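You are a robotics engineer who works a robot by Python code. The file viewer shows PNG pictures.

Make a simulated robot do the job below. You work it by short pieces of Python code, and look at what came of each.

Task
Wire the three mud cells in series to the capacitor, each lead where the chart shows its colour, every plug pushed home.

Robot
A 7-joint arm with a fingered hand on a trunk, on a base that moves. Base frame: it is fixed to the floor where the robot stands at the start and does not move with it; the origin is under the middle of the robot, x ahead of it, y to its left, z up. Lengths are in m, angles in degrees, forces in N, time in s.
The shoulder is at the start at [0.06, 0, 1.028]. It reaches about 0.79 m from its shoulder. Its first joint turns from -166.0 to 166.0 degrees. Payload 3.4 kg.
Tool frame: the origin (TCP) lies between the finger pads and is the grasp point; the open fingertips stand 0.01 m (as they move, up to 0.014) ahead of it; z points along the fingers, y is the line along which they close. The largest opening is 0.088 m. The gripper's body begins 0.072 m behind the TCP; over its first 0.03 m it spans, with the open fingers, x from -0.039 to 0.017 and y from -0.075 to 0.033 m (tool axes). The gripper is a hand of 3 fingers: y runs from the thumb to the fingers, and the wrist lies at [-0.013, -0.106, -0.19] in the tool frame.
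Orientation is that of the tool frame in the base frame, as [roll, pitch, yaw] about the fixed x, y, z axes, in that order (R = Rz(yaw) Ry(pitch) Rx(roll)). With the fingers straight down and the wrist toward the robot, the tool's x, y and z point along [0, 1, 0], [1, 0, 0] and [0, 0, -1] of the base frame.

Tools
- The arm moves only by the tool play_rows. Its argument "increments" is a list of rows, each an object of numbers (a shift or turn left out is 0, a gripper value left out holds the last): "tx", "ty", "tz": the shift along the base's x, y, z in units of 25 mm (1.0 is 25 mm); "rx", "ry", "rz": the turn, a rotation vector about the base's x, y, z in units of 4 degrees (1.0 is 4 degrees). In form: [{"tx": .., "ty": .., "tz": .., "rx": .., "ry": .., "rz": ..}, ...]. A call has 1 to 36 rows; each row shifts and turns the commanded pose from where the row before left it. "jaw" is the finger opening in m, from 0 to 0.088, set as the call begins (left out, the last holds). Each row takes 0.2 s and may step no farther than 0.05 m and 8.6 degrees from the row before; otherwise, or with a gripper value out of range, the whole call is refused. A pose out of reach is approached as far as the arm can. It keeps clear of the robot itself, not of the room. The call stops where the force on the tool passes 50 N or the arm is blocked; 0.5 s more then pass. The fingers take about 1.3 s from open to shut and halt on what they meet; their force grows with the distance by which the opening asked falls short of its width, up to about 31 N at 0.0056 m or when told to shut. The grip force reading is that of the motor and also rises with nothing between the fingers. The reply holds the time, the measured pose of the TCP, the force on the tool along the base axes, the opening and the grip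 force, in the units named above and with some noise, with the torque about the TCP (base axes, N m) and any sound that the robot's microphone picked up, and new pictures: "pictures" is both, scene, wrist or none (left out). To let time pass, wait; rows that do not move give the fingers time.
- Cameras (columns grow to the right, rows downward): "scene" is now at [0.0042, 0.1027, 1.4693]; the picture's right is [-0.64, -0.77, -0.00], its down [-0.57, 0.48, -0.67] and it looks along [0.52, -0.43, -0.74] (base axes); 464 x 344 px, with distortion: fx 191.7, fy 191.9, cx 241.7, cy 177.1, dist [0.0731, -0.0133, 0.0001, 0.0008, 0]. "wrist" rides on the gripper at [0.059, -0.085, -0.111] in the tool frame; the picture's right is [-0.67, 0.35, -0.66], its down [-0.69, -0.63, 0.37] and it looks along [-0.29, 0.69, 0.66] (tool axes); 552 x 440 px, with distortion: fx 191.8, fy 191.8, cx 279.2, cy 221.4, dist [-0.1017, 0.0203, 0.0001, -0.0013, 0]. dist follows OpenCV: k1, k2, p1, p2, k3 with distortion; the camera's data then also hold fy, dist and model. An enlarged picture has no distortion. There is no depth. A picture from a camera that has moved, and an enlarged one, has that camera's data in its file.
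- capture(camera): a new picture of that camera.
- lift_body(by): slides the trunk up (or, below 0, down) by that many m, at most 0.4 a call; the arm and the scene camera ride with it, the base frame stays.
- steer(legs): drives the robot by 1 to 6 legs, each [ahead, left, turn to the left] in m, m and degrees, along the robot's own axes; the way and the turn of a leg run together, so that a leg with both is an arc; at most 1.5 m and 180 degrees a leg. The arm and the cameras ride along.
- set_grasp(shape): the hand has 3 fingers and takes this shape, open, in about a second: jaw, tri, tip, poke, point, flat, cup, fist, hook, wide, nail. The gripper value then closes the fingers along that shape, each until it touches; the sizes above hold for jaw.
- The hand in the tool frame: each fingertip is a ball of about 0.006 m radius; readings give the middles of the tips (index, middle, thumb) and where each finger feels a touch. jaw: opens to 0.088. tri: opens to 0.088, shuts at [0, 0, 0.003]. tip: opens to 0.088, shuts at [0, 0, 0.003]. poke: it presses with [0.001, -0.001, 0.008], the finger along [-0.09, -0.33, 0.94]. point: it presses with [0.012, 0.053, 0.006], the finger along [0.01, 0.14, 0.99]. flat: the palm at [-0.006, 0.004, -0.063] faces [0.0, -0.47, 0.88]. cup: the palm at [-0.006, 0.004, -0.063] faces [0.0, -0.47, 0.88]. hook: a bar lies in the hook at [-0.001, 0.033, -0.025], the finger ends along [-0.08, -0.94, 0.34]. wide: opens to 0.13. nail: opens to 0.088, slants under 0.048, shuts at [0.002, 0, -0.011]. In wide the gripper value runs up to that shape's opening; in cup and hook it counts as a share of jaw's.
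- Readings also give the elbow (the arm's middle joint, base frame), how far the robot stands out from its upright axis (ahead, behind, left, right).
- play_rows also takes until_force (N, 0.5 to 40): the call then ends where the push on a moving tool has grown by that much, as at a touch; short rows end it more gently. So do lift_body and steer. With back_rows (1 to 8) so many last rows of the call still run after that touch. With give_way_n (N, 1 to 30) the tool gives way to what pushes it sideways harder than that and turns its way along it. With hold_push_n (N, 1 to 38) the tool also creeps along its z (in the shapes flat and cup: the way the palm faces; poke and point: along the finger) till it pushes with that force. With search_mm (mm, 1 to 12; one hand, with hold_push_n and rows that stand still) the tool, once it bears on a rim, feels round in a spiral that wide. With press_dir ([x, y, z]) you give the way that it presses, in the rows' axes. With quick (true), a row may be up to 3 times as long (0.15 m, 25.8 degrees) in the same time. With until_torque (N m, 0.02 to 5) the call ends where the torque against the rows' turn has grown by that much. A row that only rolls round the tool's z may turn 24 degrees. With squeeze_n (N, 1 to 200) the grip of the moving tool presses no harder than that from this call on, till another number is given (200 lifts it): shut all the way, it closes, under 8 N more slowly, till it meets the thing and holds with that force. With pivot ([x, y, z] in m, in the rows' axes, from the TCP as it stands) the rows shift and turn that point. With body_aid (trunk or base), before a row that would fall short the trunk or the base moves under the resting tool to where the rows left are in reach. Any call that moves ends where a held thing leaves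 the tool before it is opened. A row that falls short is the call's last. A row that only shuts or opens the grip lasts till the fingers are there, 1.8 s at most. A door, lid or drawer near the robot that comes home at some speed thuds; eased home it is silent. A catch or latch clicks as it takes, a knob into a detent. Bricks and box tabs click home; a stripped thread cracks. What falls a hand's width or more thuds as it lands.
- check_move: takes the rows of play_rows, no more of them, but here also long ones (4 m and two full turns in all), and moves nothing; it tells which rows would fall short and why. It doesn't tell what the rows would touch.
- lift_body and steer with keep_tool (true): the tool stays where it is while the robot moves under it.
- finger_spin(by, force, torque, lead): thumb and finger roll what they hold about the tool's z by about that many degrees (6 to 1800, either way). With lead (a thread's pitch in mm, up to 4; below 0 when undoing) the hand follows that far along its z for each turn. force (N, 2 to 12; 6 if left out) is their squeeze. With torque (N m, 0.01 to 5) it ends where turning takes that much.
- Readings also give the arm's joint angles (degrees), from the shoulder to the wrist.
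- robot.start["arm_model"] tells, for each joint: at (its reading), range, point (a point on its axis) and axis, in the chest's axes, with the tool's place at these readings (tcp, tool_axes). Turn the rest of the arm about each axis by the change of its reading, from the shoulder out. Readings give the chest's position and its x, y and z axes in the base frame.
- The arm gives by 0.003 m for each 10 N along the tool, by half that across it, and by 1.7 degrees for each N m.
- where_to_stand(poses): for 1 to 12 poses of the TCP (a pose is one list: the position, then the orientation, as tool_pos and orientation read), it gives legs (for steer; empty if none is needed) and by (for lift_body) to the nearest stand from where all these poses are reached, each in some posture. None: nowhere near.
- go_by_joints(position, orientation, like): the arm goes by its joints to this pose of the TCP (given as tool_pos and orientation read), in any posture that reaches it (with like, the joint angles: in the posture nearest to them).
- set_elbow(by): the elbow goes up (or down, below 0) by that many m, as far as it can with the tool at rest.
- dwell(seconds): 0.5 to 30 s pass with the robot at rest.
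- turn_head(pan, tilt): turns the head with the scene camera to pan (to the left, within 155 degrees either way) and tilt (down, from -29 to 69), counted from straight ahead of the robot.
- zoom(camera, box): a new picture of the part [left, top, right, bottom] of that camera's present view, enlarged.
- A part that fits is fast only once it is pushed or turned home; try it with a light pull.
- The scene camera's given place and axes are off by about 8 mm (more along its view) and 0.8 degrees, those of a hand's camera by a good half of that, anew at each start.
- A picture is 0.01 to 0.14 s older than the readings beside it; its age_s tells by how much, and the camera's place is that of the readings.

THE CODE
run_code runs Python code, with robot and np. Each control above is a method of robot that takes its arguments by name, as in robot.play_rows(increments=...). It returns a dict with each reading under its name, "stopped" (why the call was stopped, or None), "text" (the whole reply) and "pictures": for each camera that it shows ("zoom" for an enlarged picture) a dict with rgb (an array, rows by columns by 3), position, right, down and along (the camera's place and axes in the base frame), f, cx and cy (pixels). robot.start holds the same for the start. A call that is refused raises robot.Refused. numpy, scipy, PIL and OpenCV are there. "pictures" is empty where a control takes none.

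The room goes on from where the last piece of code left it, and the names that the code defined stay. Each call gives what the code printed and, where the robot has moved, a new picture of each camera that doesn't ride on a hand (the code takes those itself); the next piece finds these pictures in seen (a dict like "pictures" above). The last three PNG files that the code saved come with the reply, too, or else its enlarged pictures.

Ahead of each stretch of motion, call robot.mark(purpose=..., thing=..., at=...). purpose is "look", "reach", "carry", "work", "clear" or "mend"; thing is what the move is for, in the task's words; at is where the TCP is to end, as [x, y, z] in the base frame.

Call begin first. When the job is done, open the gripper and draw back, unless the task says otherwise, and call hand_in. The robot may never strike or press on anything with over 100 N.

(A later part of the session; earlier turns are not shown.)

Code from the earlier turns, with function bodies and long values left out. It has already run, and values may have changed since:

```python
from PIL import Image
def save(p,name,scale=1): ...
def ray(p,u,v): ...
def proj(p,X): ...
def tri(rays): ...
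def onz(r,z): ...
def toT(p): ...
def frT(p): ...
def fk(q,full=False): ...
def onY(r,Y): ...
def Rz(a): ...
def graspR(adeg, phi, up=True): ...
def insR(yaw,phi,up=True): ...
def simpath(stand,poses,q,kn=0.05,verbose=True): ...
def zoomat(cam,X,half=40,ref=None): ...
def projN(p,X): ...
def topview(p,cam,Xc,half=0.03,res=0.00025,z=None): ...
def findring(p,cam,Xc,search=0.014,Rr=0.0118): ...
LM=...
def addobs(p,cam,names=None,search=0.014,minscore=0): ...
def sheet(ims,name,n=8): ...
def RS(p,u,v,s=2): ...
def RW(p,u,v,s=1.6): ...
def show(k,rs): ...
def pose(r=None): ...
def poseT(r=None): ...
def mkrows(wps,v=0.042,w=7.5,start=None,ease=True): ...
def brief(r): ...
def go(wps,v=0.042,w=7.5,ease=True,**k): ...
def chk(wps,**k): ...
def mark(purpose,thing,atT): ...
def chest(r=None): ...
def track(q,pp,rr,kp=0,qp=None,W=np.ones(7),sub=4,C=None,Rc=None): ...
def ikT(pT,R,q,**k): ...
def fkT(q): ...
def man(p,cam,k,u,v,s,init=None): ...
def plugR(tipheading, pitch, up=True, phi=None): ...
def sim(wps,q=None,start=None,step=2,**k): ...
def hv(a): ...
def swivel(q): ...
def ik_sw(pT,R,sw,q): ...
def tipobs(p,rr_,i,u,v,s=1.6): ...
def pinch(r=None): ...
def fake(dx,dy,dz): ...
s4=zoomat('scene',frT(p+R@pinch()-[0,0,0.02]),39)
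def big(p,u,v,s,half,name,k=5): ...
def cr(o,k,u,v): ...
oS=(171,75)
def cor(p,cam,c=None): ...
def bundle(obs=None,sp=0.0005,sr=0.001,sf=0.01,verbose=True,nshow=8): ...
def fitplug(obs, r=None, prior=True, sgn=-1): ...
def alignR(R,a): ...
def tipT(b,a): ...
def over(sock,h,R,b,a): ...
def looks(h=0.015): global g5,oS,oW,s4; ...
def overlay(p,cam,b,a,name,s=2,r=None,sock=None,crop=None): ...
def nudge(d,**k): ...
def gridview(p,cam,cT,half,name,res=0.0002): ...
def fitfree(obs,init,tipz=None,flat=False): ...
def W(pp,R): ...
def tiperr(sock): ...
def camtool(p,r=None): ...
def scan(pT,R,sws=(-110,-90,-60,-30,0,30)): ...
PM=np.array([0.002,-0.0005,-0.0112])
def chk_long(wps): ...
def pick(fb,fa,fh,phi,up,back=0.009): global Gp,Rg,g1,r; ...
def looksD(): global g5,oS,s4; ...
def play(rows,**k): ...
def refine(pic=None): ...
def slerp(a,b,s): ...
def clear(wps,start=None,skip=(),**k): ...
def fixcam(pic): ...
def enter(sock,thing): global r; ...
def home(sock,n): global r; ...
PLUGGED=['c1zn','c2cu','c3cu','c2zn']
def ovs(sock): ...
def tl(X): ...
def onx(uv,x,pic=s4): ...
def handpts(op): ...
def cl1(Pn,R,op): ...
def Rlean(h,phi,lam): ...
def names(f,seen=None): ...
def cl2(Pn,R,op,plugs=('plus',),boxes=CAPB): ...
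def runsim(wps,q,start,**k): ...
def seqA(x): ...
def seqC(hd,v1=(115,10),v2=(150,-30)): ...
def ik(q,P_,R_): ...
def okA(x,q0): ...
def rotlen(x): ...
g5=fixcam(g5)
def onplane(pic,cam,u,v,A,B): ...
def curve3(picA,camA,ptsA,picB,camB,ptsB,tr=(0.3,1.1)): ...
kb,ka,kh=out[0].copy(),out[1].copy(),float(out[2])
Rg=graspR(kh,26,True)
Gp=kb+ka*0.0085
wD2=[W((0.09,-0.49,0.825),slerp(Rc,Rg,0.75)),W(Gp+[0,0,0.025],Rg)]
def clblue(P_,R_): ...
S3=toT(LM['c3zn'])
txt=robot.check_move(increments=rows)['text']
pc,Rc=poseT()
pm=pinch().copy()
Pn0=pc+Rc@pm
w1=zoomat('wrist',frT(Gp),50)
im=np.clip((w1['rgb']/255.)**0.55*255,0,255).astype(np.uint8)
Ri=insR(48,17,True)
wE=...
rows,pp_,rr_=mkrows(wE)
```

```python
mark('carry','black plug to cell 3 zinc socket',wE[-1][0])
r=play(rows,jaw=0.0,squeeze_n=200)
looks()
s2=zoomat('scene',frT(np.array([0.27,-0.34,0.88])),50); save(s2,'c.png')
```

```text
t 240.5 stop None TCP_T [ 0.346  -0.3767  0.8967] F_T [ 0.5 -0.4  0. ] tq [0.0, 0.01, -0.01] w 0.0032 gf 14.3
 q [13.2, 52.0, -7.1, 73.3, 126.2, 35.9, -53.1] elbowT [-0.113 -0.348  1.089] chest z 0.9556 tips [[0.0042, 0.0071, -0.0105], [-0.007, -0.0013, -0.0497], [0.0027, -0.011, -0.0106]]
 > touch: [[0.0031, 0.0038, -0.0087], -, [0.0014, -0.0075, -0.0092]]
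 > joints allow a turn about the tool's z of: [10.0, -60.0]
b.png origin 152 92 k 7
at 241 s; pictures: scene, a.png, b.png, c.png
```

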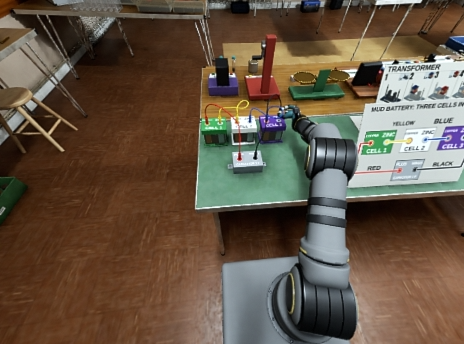

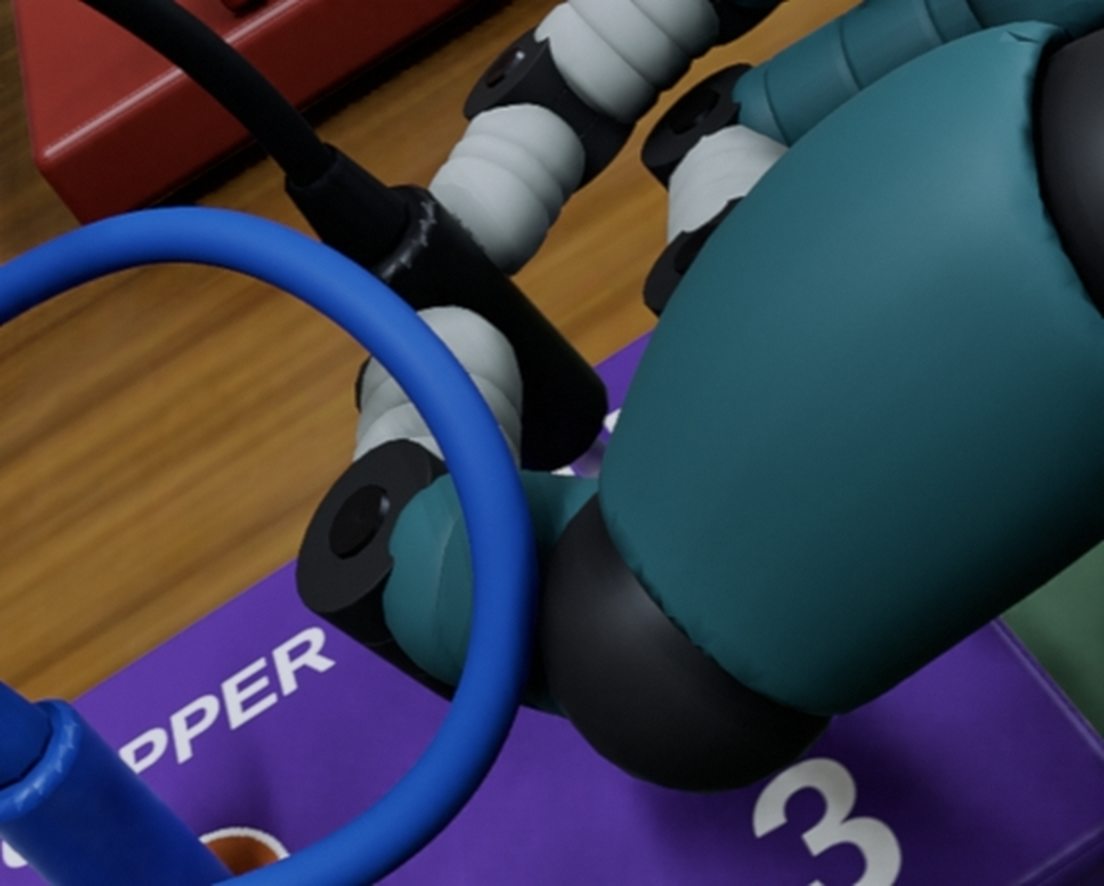

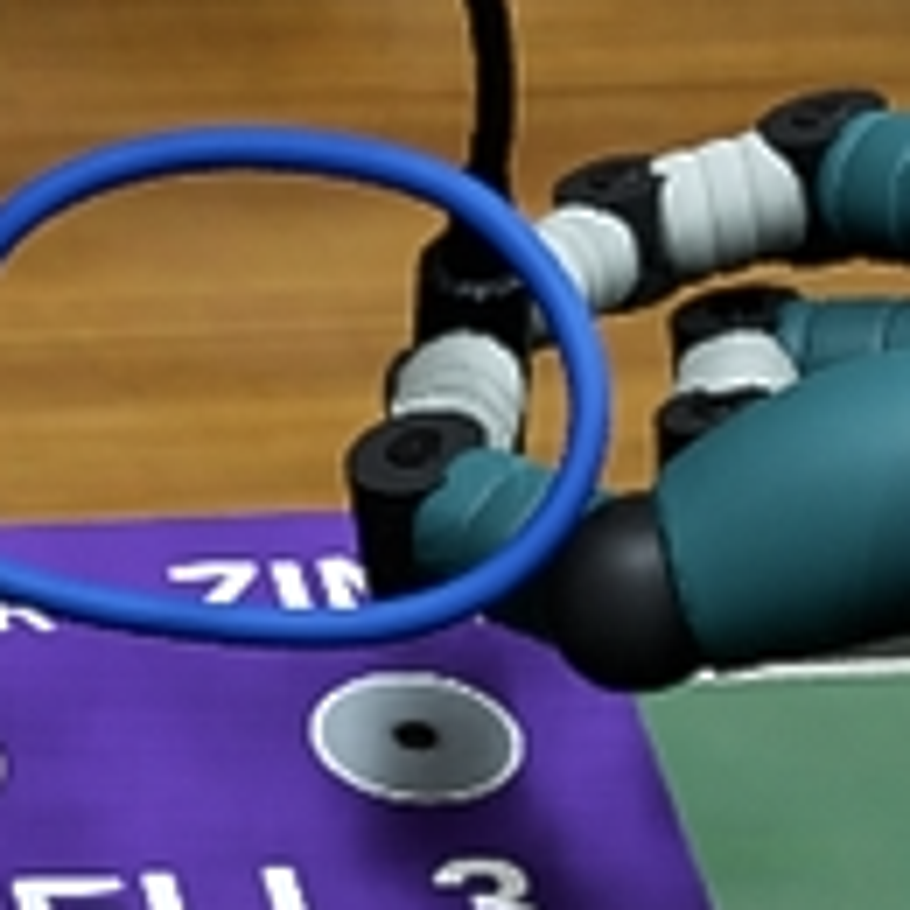

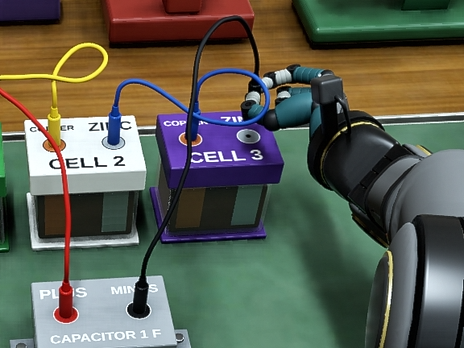

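```python
g5=fixcam(g5)
ob=[(g5,'wrist','sr',310,167,2),(g5,'wrist','bb',386,236,2),(g5,'wrist','bf',560,420,2),
    (g5,'wrist','edge',445,207,2),(g5,'wrist','edge',593,370,2),
    (s4,'scene','bb',*cr(oS,7,477,262),1),(s4,'scene','edge',*cr(oS,7,417,310),1),(s4,'scene','edge',*cr(oS,7,522,425),1)]
b_,a_=fitplug(ob,sgn=-1)
tiperr('c3zn')
print((np.array(projN(cor(s4,'scene'),LM['c3zn']))-oS+0.5)*7,'seen (415,735)')
ovs('c3zn')
```

```text
back [ 0.0122 -0.0037 -0.0105] axis [-0.9579  0.1516  0.2437] phi 14.3 side 8.7 pinch from back 0.0086 off [-0.0005  0.0004 -0.0021] cost 9.7 | axis_T [ 0.0843 -0.1316 -0.9877] tip_T [ 0.3427 -0.3852  0.866 ]
tip-socket [ 0.0059 -0.0028  0.0099]
[414.0956 731.8965] seen (415,735)
at 241 s; pictures: a.png, b.png
```

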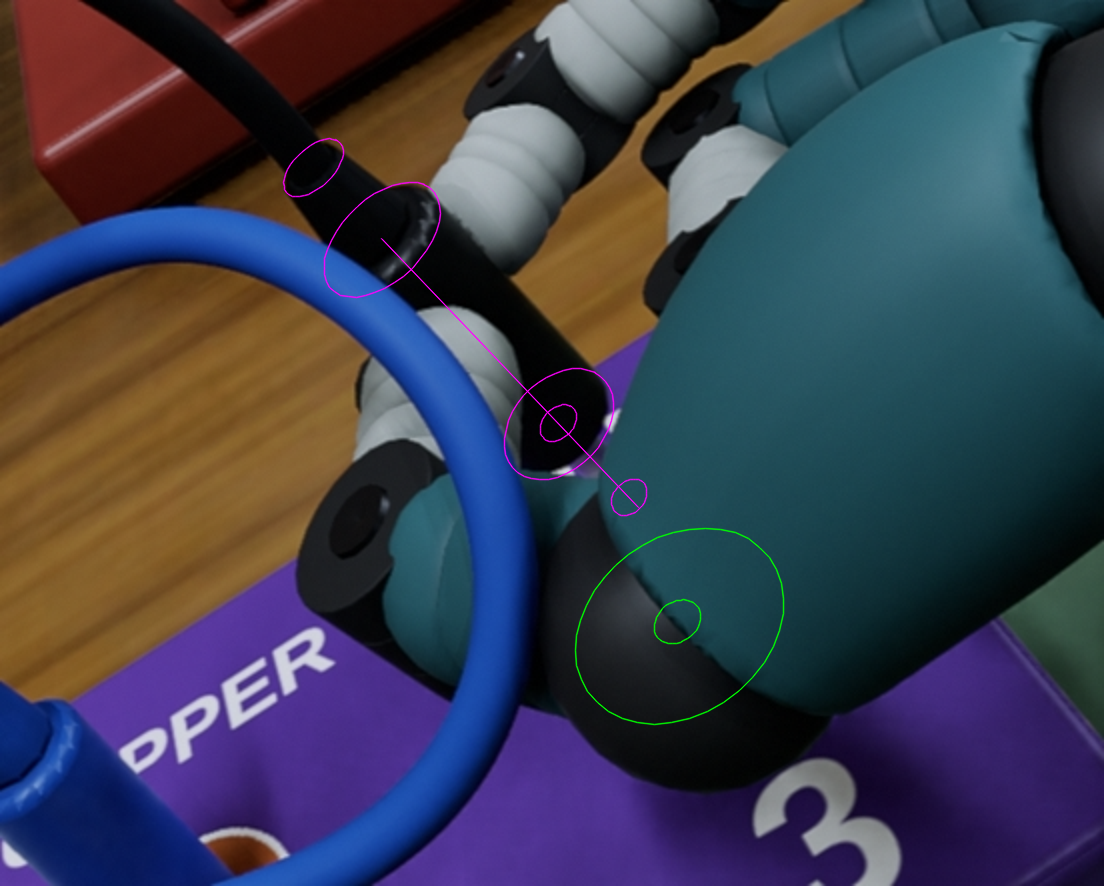

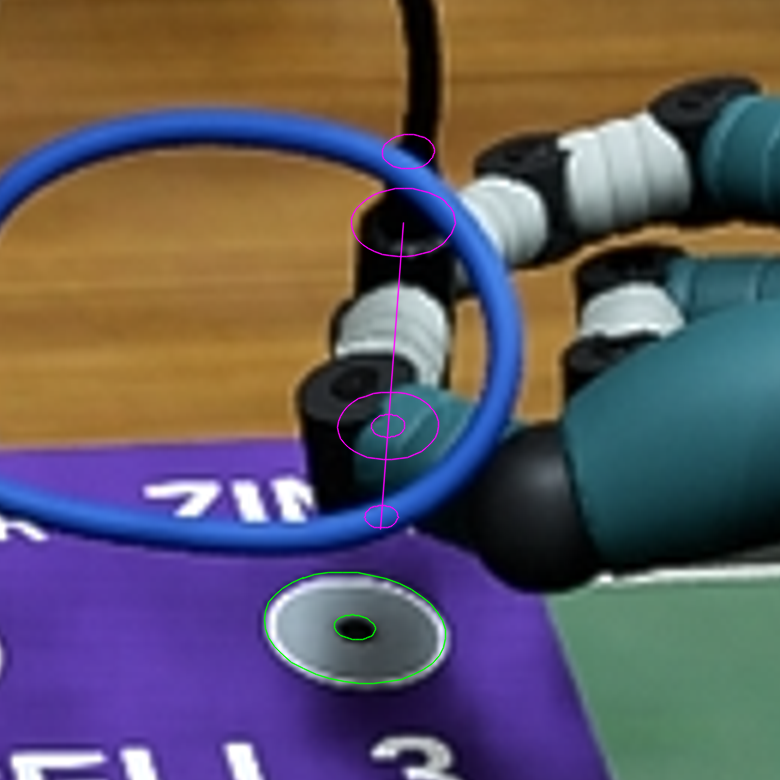

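```python
pc,Rc=poseT()
Ri=alignR(Rc,a_)
tg=over('c3zn',0.003,Ri,b_,a_)
sim([(tg,Ri),(tg-[0,0,0.019],Ri)],v=0.004,w=3,ease=False); clear([(tg,Ri),(tg-[0,0,0.019],Ri)])
rows=mkrows([(tg,Ri)],v=0.004,w=3,ease=False)[0]
txt=robot.check_move(increments=rows+[nudge([0,0,-0.01])]*2)['text']; print(txt[:30])
if txt.startswith('every'):
    mark('carry','black plug to cell 3 zinc socket',tg)
    r=play(rows)
    looks()
```

```text
0 [ 14  52  -6  73 123  35 -48] tcp [ 0.34 -0.38  0.9 ] err 0 el [-0.11 -0.35  1.09] wr [ 0.14 -0.45  0.94]
2 [ 15  52  -6  72 117  35 -39] tcp [ 0.34 -0.38  0.89] err 0 el [-0.11 -0.35  1.09] wr [ 0.14 -0.45  0.94]
4 [ 15  53  -5  72 117  35 -37] tcp [ 0.34 -0.38  0.88] err 0 el [-0.11 -0.35  1.08] wr [ 0.14 -0.45  0.94]
6 [ 15  54  -5  72 119  36 -40] tcp [ 0.34 -0.38  0.88] err 0 el [-0.11 -0.36  1.08] wr [ 0.14 -0.45  0.93]
7 [ 15  55  -5  72 120  36 -42] tcp [ 0.34 -0.38  0.87] err 0 el [-0.11 -0.36  1.08] wr [ 0.14 -0.45  0.92]
clearance mm [(5, 'mpip', 'cell3', 4), (11, 'pip', 'cell3', 4), (18, 'ip', 'cell3', 4), (18, 'thenar', 'cell3', 4), (28, 'ip', 'plug c3cu', 0)] rows 4
every row is in reach
fingerti
t 241.8 stop None TCP_T [ 0.3421 -0.3782  0.8896] F_T [-0.5  0.3 -0.4] tq [0.0, 0.02, -0.02] w 0.0032 gf 14.2
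 q [15.0, 52.6, -5.6, 72.0, 117.1, 35.1, -38.7] elbowT [-0.115 -0.354  1.085] chest z 0.9556 tips [[0.0042, 0.0071, -0.0105], [-0.0065, -0.001, -0.0499], [0.0007, -0.0103, -0.0109]]
 > touch: [[0.0034, 0.0041, -0.0092], -, [0.0021, -0.0071, -0.0084]]
 > joints allow a turn about the tool's z of: [10.0, -70.0]
b.png origin 152 92 k 7
at 242 s; pictures: scene, a.png, b.png
```

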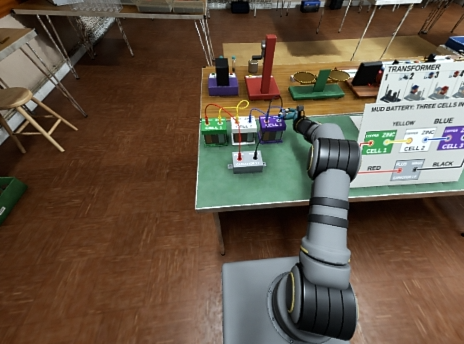

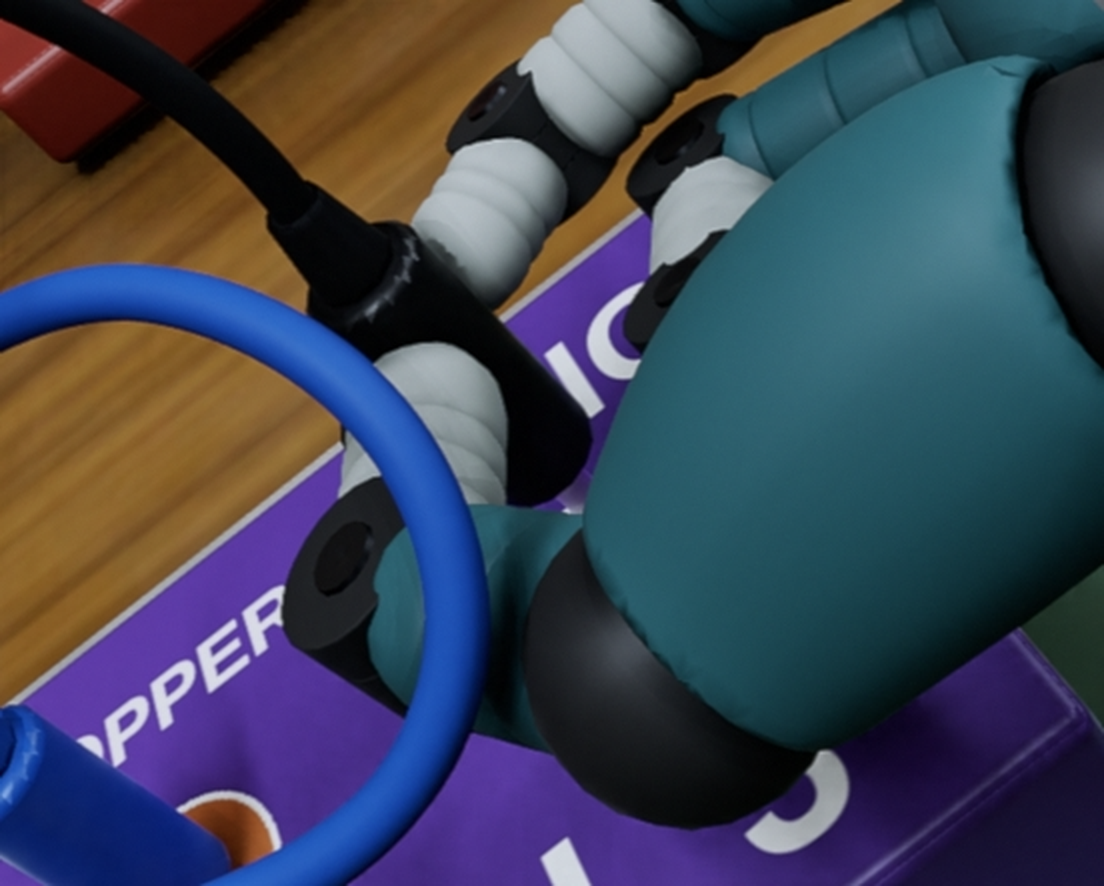

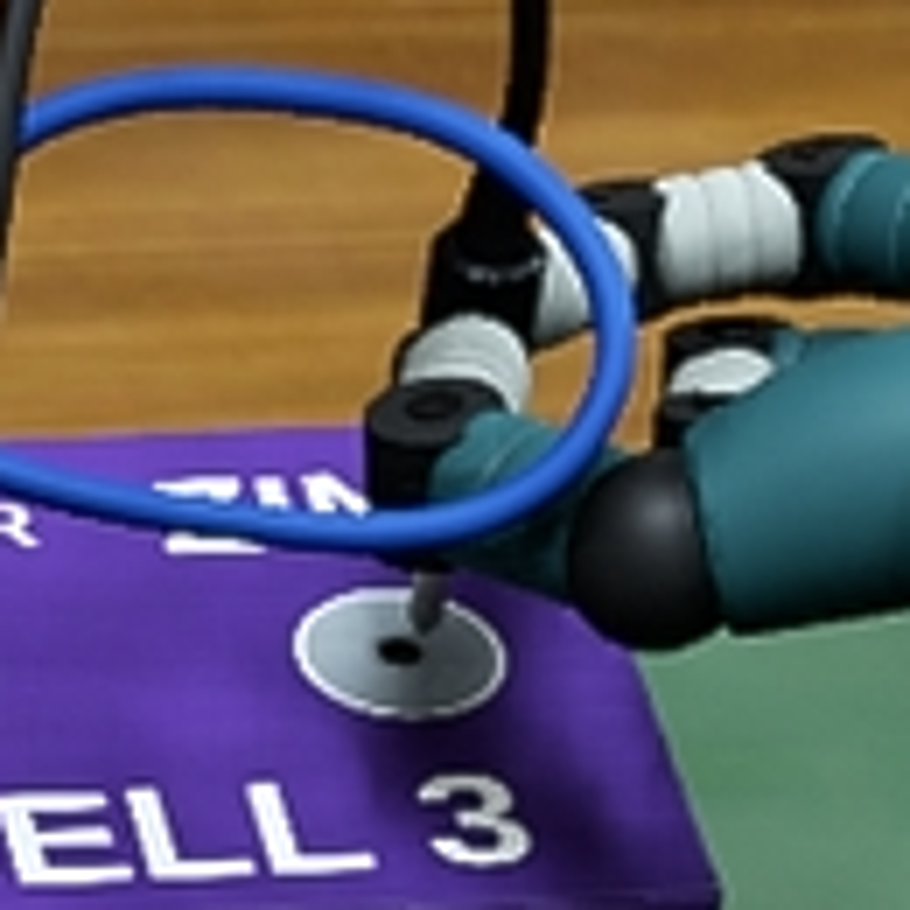

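```python
g5=fixcam(g5)
ob=[(g5,'wrist','sr',293,205,2),(g5,'wrist','bb',366,277,2),(g5,'wrist','bf',541,455,2),
    (g5,'wrist','edge',428,245,2),(g5,'wrist','edge',577,405,2),(g5,'wrist','ax',574,494,2),
    (s4,'scene','bb',*cr(oS,7,488,252),1),(s4,'scene','edge',*cr(oS,7,424,305),1),(s4,'scene','edge',*cr(oS,7,535,320),1),
    (s4,'scene','tip',*cr(oS,7,421,631),1),(s4,'scene','tip',*cr(oS,7,421,631),1),(s4,'scene','ax',*cr(oS,7,429,585),1)]
b_,a_=fitplug(ob,sgn=-1)
tiperr('c3zn')
print((np.array(projN(cor(s4,'scene'),LM['c3zn']))-oS+0.5)*7,'seen (399,651)')
ovs('c3zn')
```

```text
back [ 0.012  -0.0039 -0.0103] axis [-0.9562  0.1617  0.2442] phi 14.3 side 9.3 pinch from back 0.0095 off [-0.0006  0.0008 -0.0027] cost 10.1 | axis_T [ 0.0103 -0.0133 -0.9999] tip_T [ 0.3366 -0.3829  0.8583]
tip-socket [-0.0002 -0.0005  0.0022]
[397.6278 647.5948] seen (399,651)
at 242 s; pictures: a.png, b.png
```

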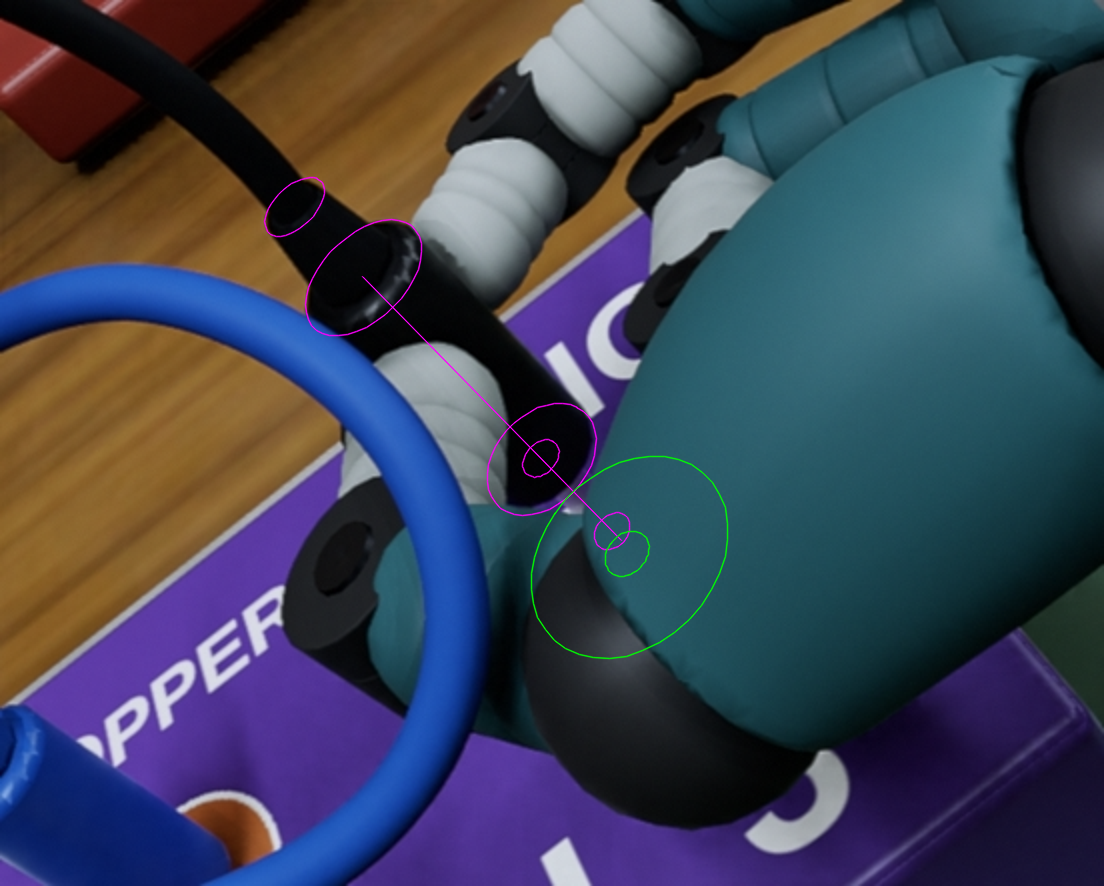

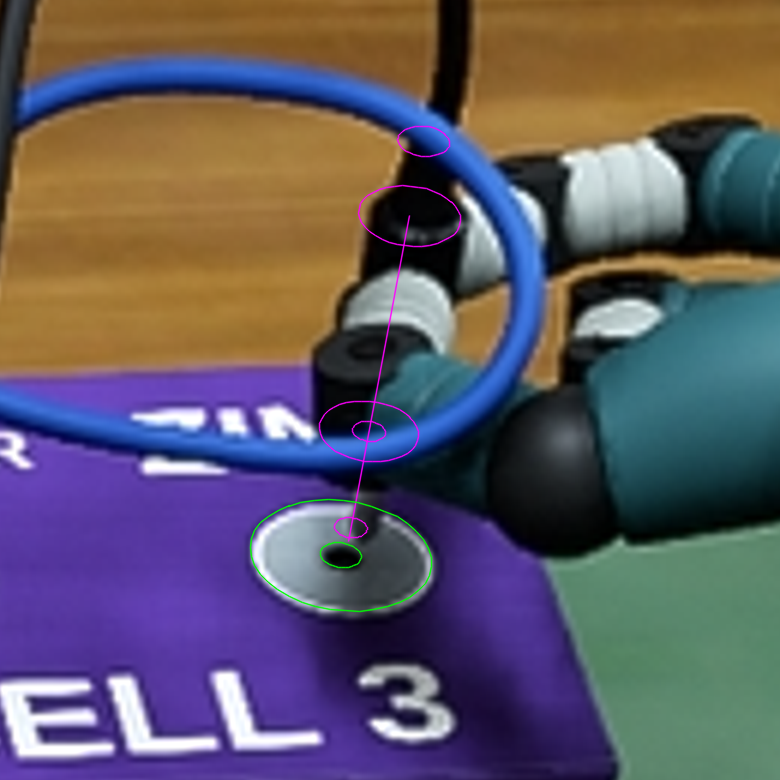

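```python
pc,Rc=poseT()
mark('work','black plug into cell 3 zinc socket',pc-[0,0,0.019])
r=play([nudge([0.0003,0.0016,-0.0003])]+[nudge([0,0,-0.002]) for _ in range(6)],until_force=3.5)
tiperr('c3zn')
looks()
```

```text
t 244.0 stop stopped in row 7: the force on the tool changed by as much as was asked; the commanded pose now lies on the row's line, as far along as the tool got TCP_T [ 0.3428 -0.3776  0.8785] F_T [ 0.9  0.5 -1.4] tq [-0.02, 0.0, 0.0] w 0.0025 gf 21.8
 q [15.0, 53.7, -5.4, 72.1, 118.7, 35.4, -40.7] elbowT [-0.108 -0.354  1.082] chest z 0.9556 tips [[0.003, 0.0069, -0.0097], [-0.0065, -0.001, -0.0499], [-0.0003, -0.0105, -0.0103]]
 > touch: [[0.002, 0.0042, -0.0078], -, [0.0011, -0.0074, -0.0077]]
 > joints allow a turn about the tool's z of: [10.0, -70.0]
 > stopped in row 7: the force on the tool changed by as much as was asked; the commanded pose now lies on the row's line, as far along as the tool got
tip-socket [ 0.0004  0.0001 -0.0089]
b.png origin 152 93 k 7
at 244 s; pictures: scene, a.png, b.png
```

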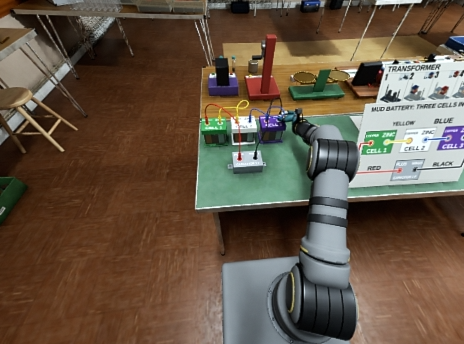

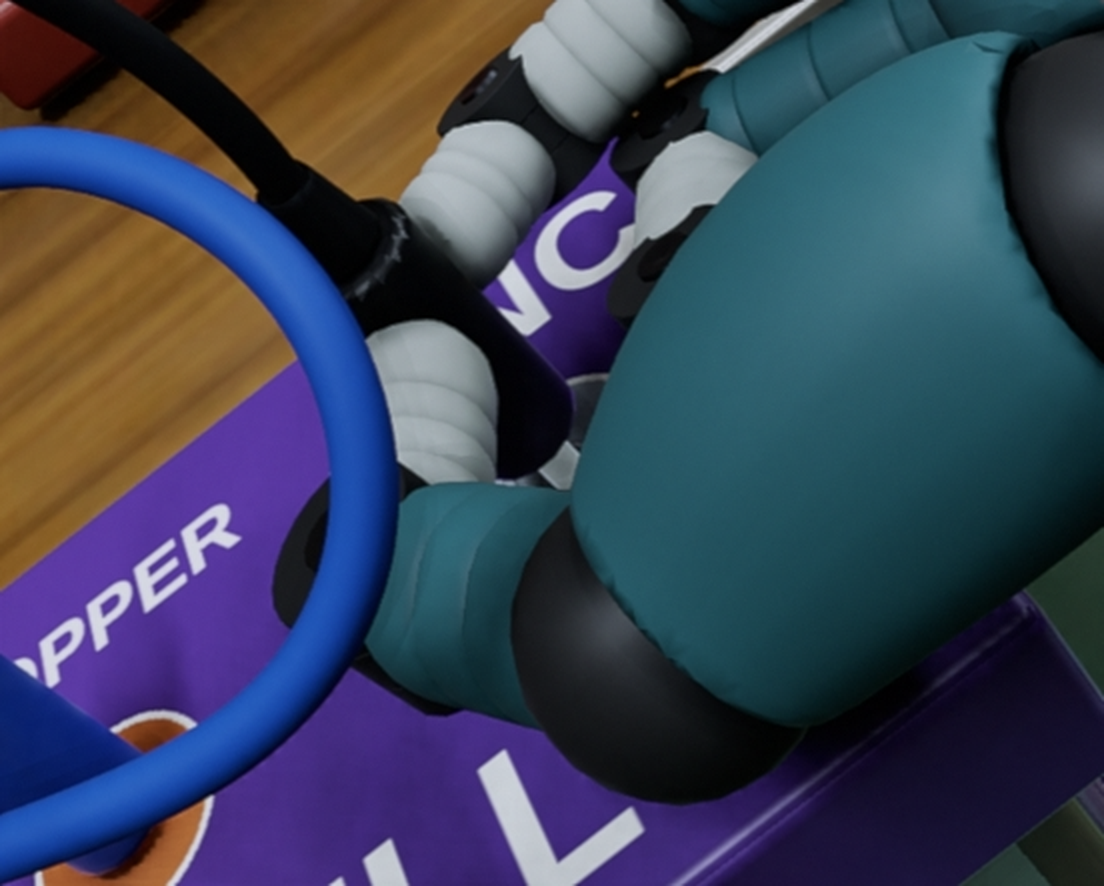

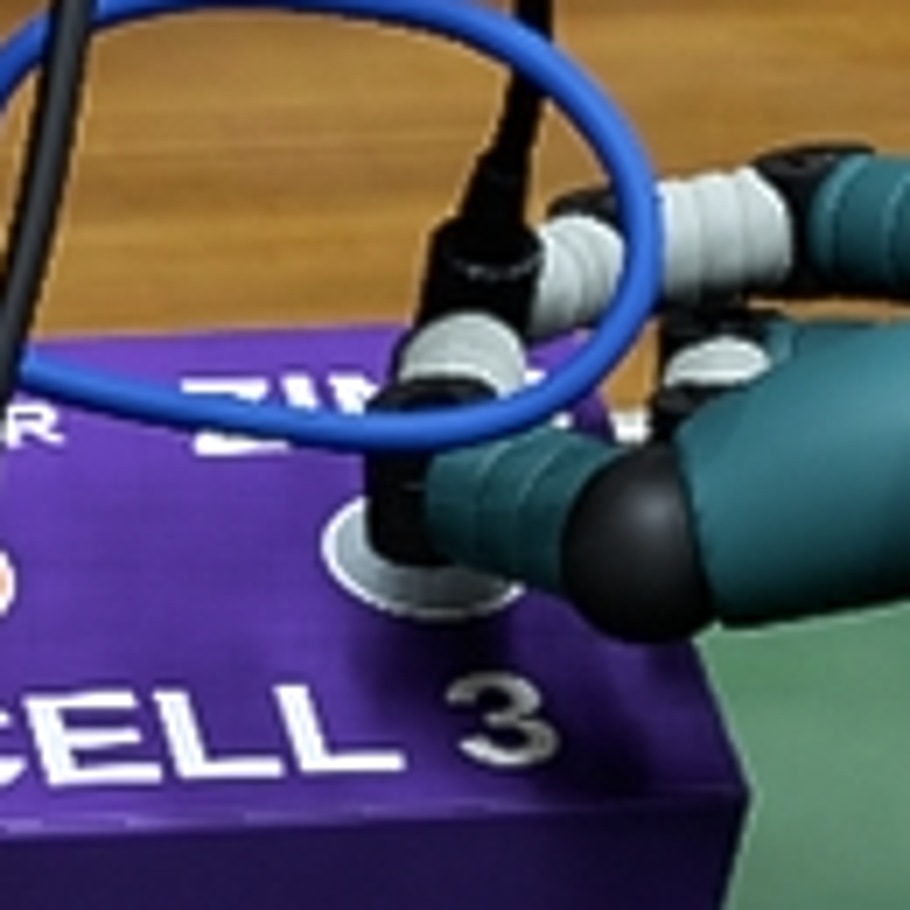

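```python
home('c3zn',8)
looks()
```

```text
t 246.1 stop None TCP_T [ 0.3429 -0.3786  0.8694] F_T [ 2.8 -1.7  9.7] tq [-0.04, 0.06, 0.04] w 0.0013 gf 30.6
 q [15.1, 55.4, -5.2, 71.3, 120.4, 36.0, -42.7] elbowT [-0.108 -0.355  1.076] chest z 0.9557 tips [[0.003, 0.0069, -0.0097], [-0.0065, -0.001, -0.0499], [0.0019, -0.0104, -0.0109]]
 > mean force: [1.75, -2.22, 9.84]
 > touch: [[0.0016, 0.0043, -0.0084], -, [0.002, -0.007, -0.0091]]
 > joints allow a turn about the tool's z of: [10.0, -60.0]
 > heard: snap
tip-socket [ 0.0007 -0.0009 -0.0181]
t 248.0 stop None TCP_T [ 0.3436 -0.3783  0.8713] F_T [-0.1  0.3 -4.5] tq [0.08, 0.02, 0.03] w 0.0012 gf 31.4
 q [15.2, 54.8, -5.2, 71.5, 119.5, 35.7, -41.7] elbowT [-0.107 -0.354  1.076] chest z 0.955 tips [[0.003, 0.0069, -0.0097], [-0.0065, -0.001, -0.0499], [-0.0007, -0.0097, -0.0107]]
 > mean force: [-0.37, -0.16, -3.39]
 > touch: [[0.0025, 0.0023, -0.0091], -, [0.0006, -0.0074, -0.0085]]
 > joints allow a turn about the tool's z of: [10.0, -70.0]
tip-socket [ 0.0011 -0.0005 -0.0161]
b.png origin 152 93 k 7
at 248 s; pictures: scene, a.png, b.png
```

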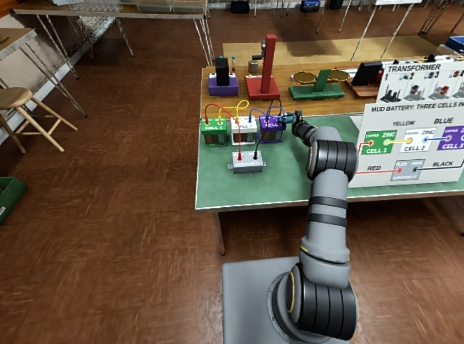

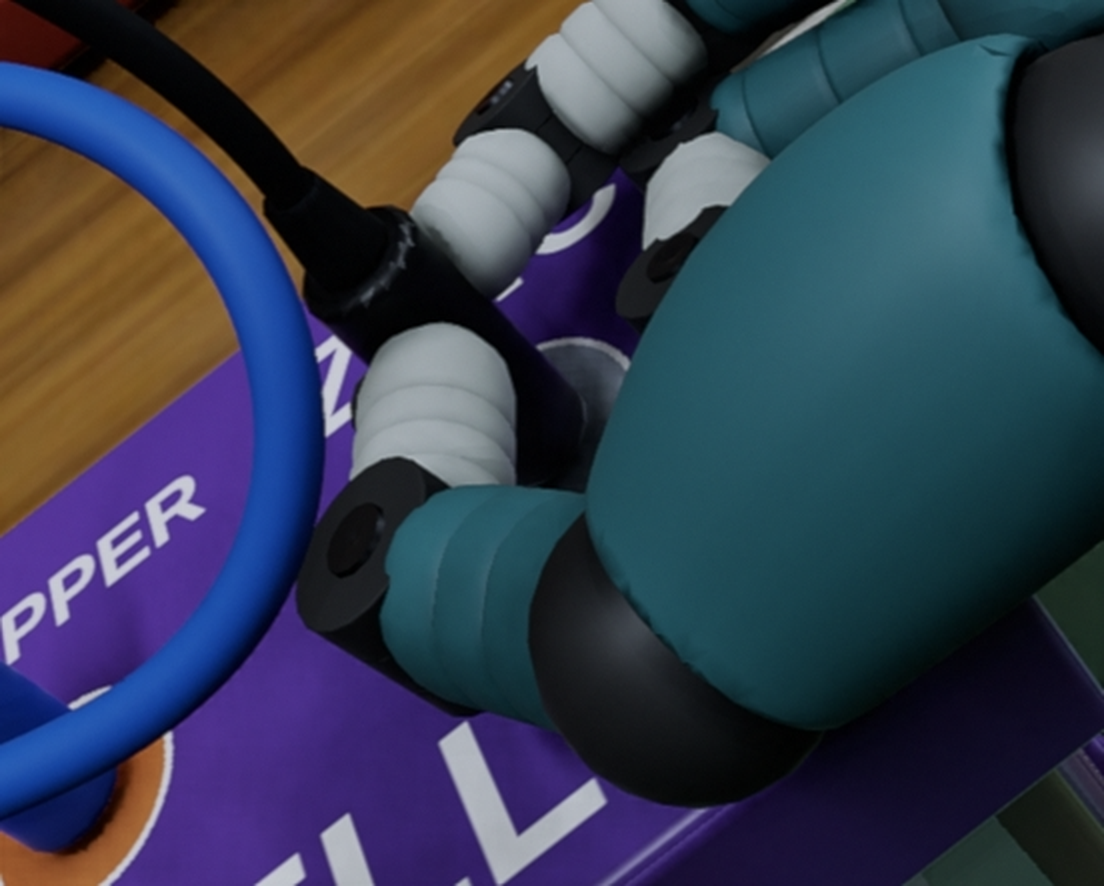

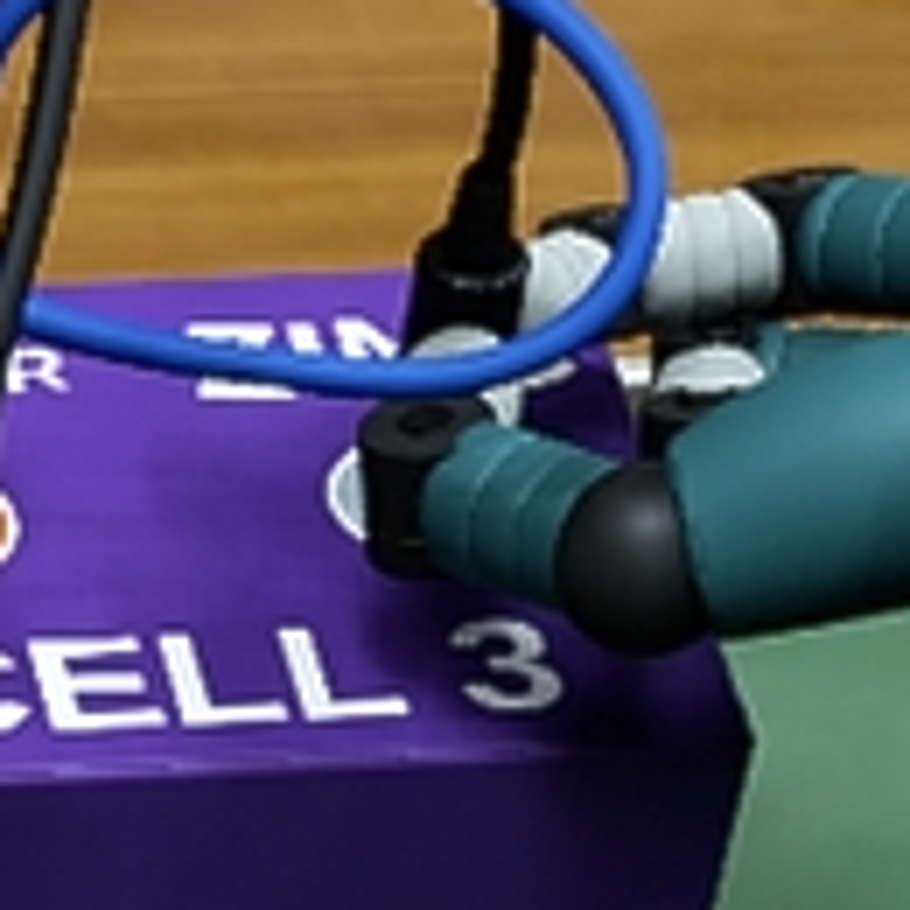

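```python
if 'c3zn' not in PLUGGED: PLUGGED.append('c3zn')
pm=np.array(PM,float); pc,Rc=poseT(); Pn0=pc+Rc@pm
Rf=insR(35,25,True)
wF=[W(Pn0-0.04*Rc[:,2],Rc),W((0.25,-0.435,0.905),slerp(Rc,Rf,0.5)),W((0.16,-0.44,0.94),Rf)]
sim(wF); clear(wF,skip=('c3zn',))
rows,pp_,rr_=mkrows(wF)
print([clblue(pp_[i],rr_[i].as_matrix()) for i in range(len(pp_))])
txt=robot.check_move(increments=rows)['text']; print(txt[:30])
if txt.startswith('every'):
    mark('clear','black plug in cell 3 zinc socket',wF[-1][0])
    r=play([{}],jaw=0.022)
    r=go(wF)
    s2=zoomat('scene',frT(np.array([0.27,-0.23,0.86])),55); save(s2,'a.png')
    w2=zoomat('wrist',frT(np.array([0.30,-0.26,0.86])),130); save(w2,'b.png')
```

```text
0 [ 17  53  -6  74 118  38 -41] tcp [ 0.34 -0.39  0.88] err 0 el [-0.11 -0.36  1.08] wr [ 0.14 -0.47  0.93]
2 [ 18  41  -9  91 122  40 -50] tcp [ 0.28 -0.42  0.89] err 0 el [-0.14 -0.36  1.13] wr [ 0.08 -0.48  0.95]
4 [ 15  24 -13 113 132  37 -65] tcp [ 0.21 -0.43  0.92] err 0 el [-0.2  -0.33  1.18] wr [ 0.   -0.46  0.98]
6 [ 14  13 -15 123 134  35 -71] tcp [ 0.17 -0.44  0.93] err 0 el [-0.24 -0.32  1.2 ] wr [-0.04 -0.45  1.  ]
clearance mm [(6, 'mpip', 'cell3', 0), (12, 'pip', 'cell3', 0), (18, 'ip', 'cell3', 0), (18, 'thenar', 'cell3', 0), (30, 'mmcp', 'cell3', 0)] rows 7
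[(13, 'th5'), (17, 'th4'), (21, 'th2'), (39, 'th1'), (65, 'th0'), (93, 'tip'), (118, 'tip'), (131, 'dip')]
every row is in reach
fingerti
t 249.8 stop None TCP_T [ 0.343  -0.3781  0.8719] F_T [ 0.   0.8 -0.8] tq [0.0, -0.03, 0.0] w 0.0232 gf 0.0
 q [15.1, 54.9, -5.2, 71.4, 119.5, 35.6, -41.7] elbowT [-0.107 -0.354  1.076] chest z 0.955 tips [[0.0019, 0.0169, -0.0105], [-0.007, -0.0027, -0.041], [0.0015, -0.0176, -0.0119]]
 > mean force: [-0.48, -0.33, -1.16]
 > joints allow a turn about the tool's z of: [10.0, -70.0]
t 251.8 stop None TCP_T [ 0.1661 -0.4339  0.934 ] F_T [ 1.4  1.2 -0.4] tq [-0.02, 0.03, 0.03] w 0.0232 gf 0.0
 q [14.1, 13.6, -14.9, 122.9, 134.8, 34.7, -70.7] elbowT [-0.245 -0.322  1.202] chest z 0.9554 tips [[0.0019, 0.0169, -0.0105], [-0.0071, -0.0032, -0.0395], [0.0015, -0.0176, -0.0119]]
 > joints allow a turn about the tool's z of: [10.0, -150.0]
at 252 s; pictures: scene, a.png, b.png
```

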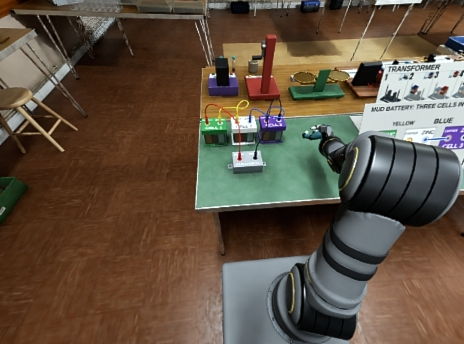

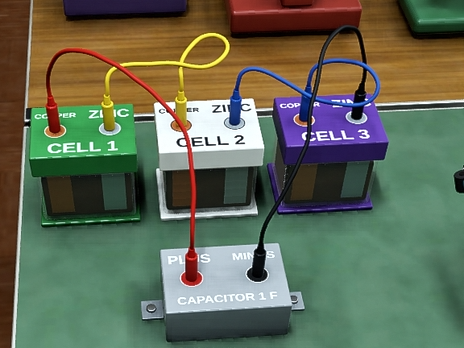

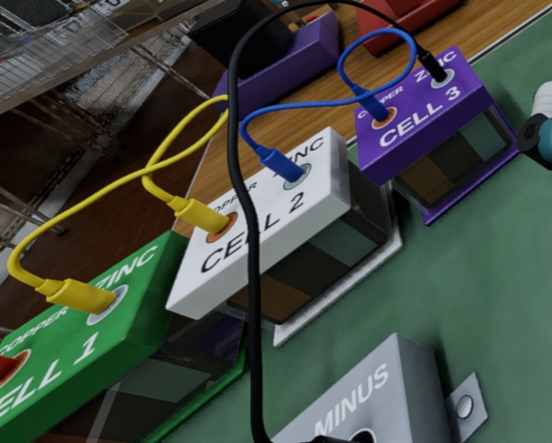

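```python
from PIL import ImageDraw
def montage(cam,half,name):
    M=Image.new('RGB',(4*300,2*340))
    for i,k in enumerate(['c1cu','c1zn','c2cu','c2zn','c3cu','c3zn','plus','minus']):
        S=toT(LM[k]); 
        try:
            z=zoomat(cam,frT(S+[0,0,0.015]),half); c=cor(z,cam)
        except Exception as e:
            print(k,e); continue
        u,v=projN(c,frT(S+[0,0,0.017])); sc=np.linalg.norm(projN(c,frT(S))-projN(c,frT(S+[0,0,0.03])))
        hw=sc*1.1; kk=150/hw
        im=Image.fromarray(z['rgb']).transform((300,340),Image.EXTENT,(u+.5-hw,v+.5-hw*340/300,u+.5+hw,v+.5+hw*340/300),Image.BICUBIC)
        d=ImageDraw.Draw(im)
        for h in (0.0,0.030):
            for a in np.linspace(0,2*np.pi,12,endpoint=False):
                x,y=projN(c,frT(S+[0.006*np.cos(a),0.006*np.sin(a),h])); x=(x-u)*kk+150; y=(y-v)*kk+170
                d.ellipse((x-1,y-1,x+1,y+1),fill=(0,255,255))
        d.text((5,5),k,fill=(255,255,255)); M.paste(im,((i%4)*300,(i//4)*340))
    M.save(name)
montage('scene',20,'a.png'); montage('wrist',46,'b.png')
st=robot.start['pictures']['scene']['rgb'] if 'pictures' in robot.start else None
zc=robot.zoom(camera='scene',box=[350,55,463,140])['pictures']['zoom']; save(zc,'c.png')
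```

```text
at 252 s; pictures: a.png, b.png, c.png
```

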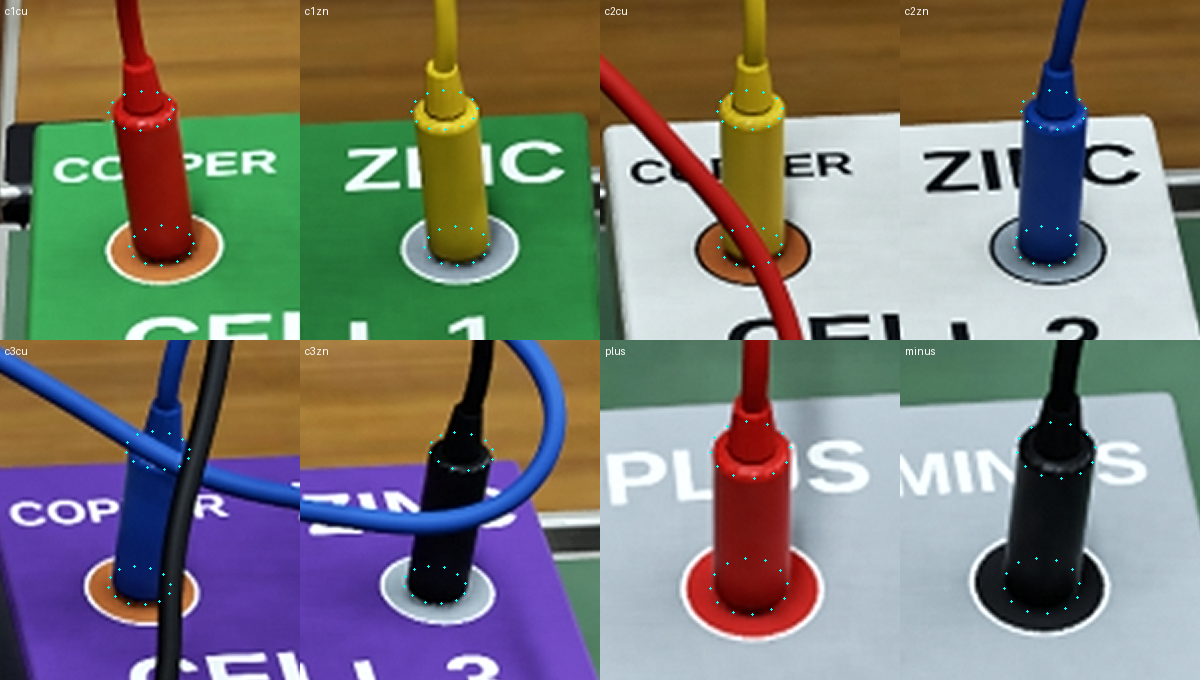

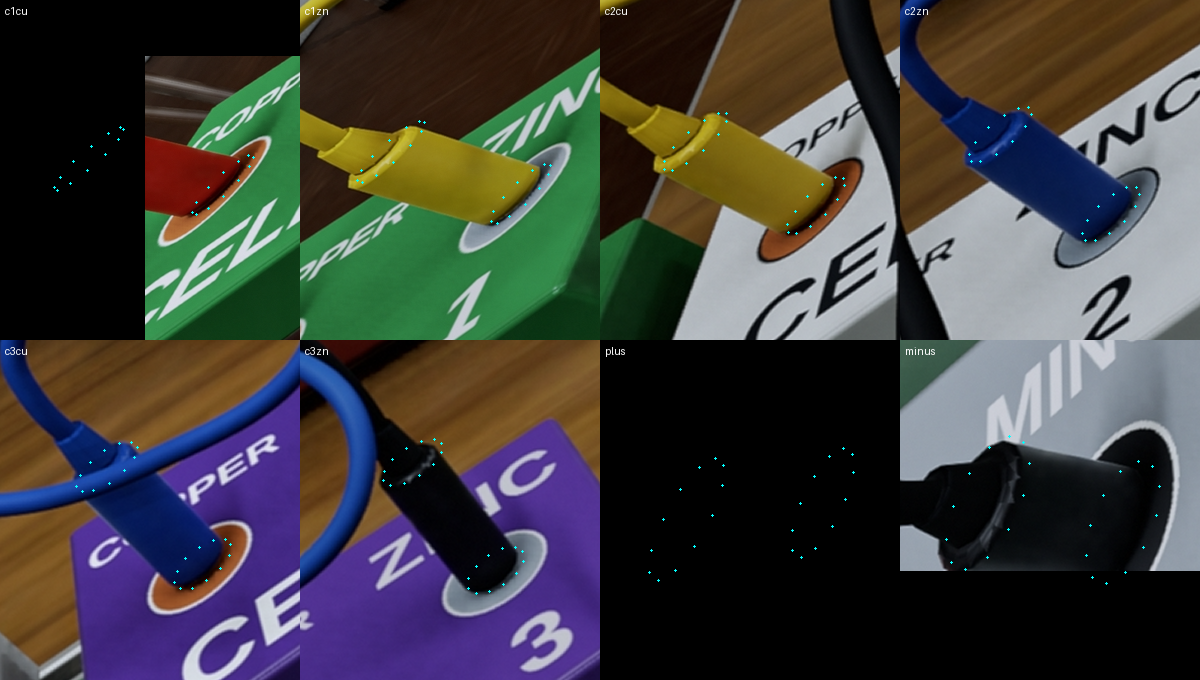

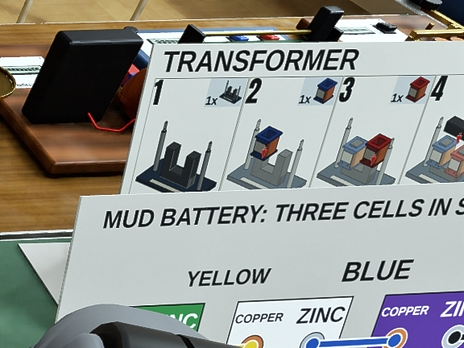

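Request:
hand_in()

```text
Handed in.
```

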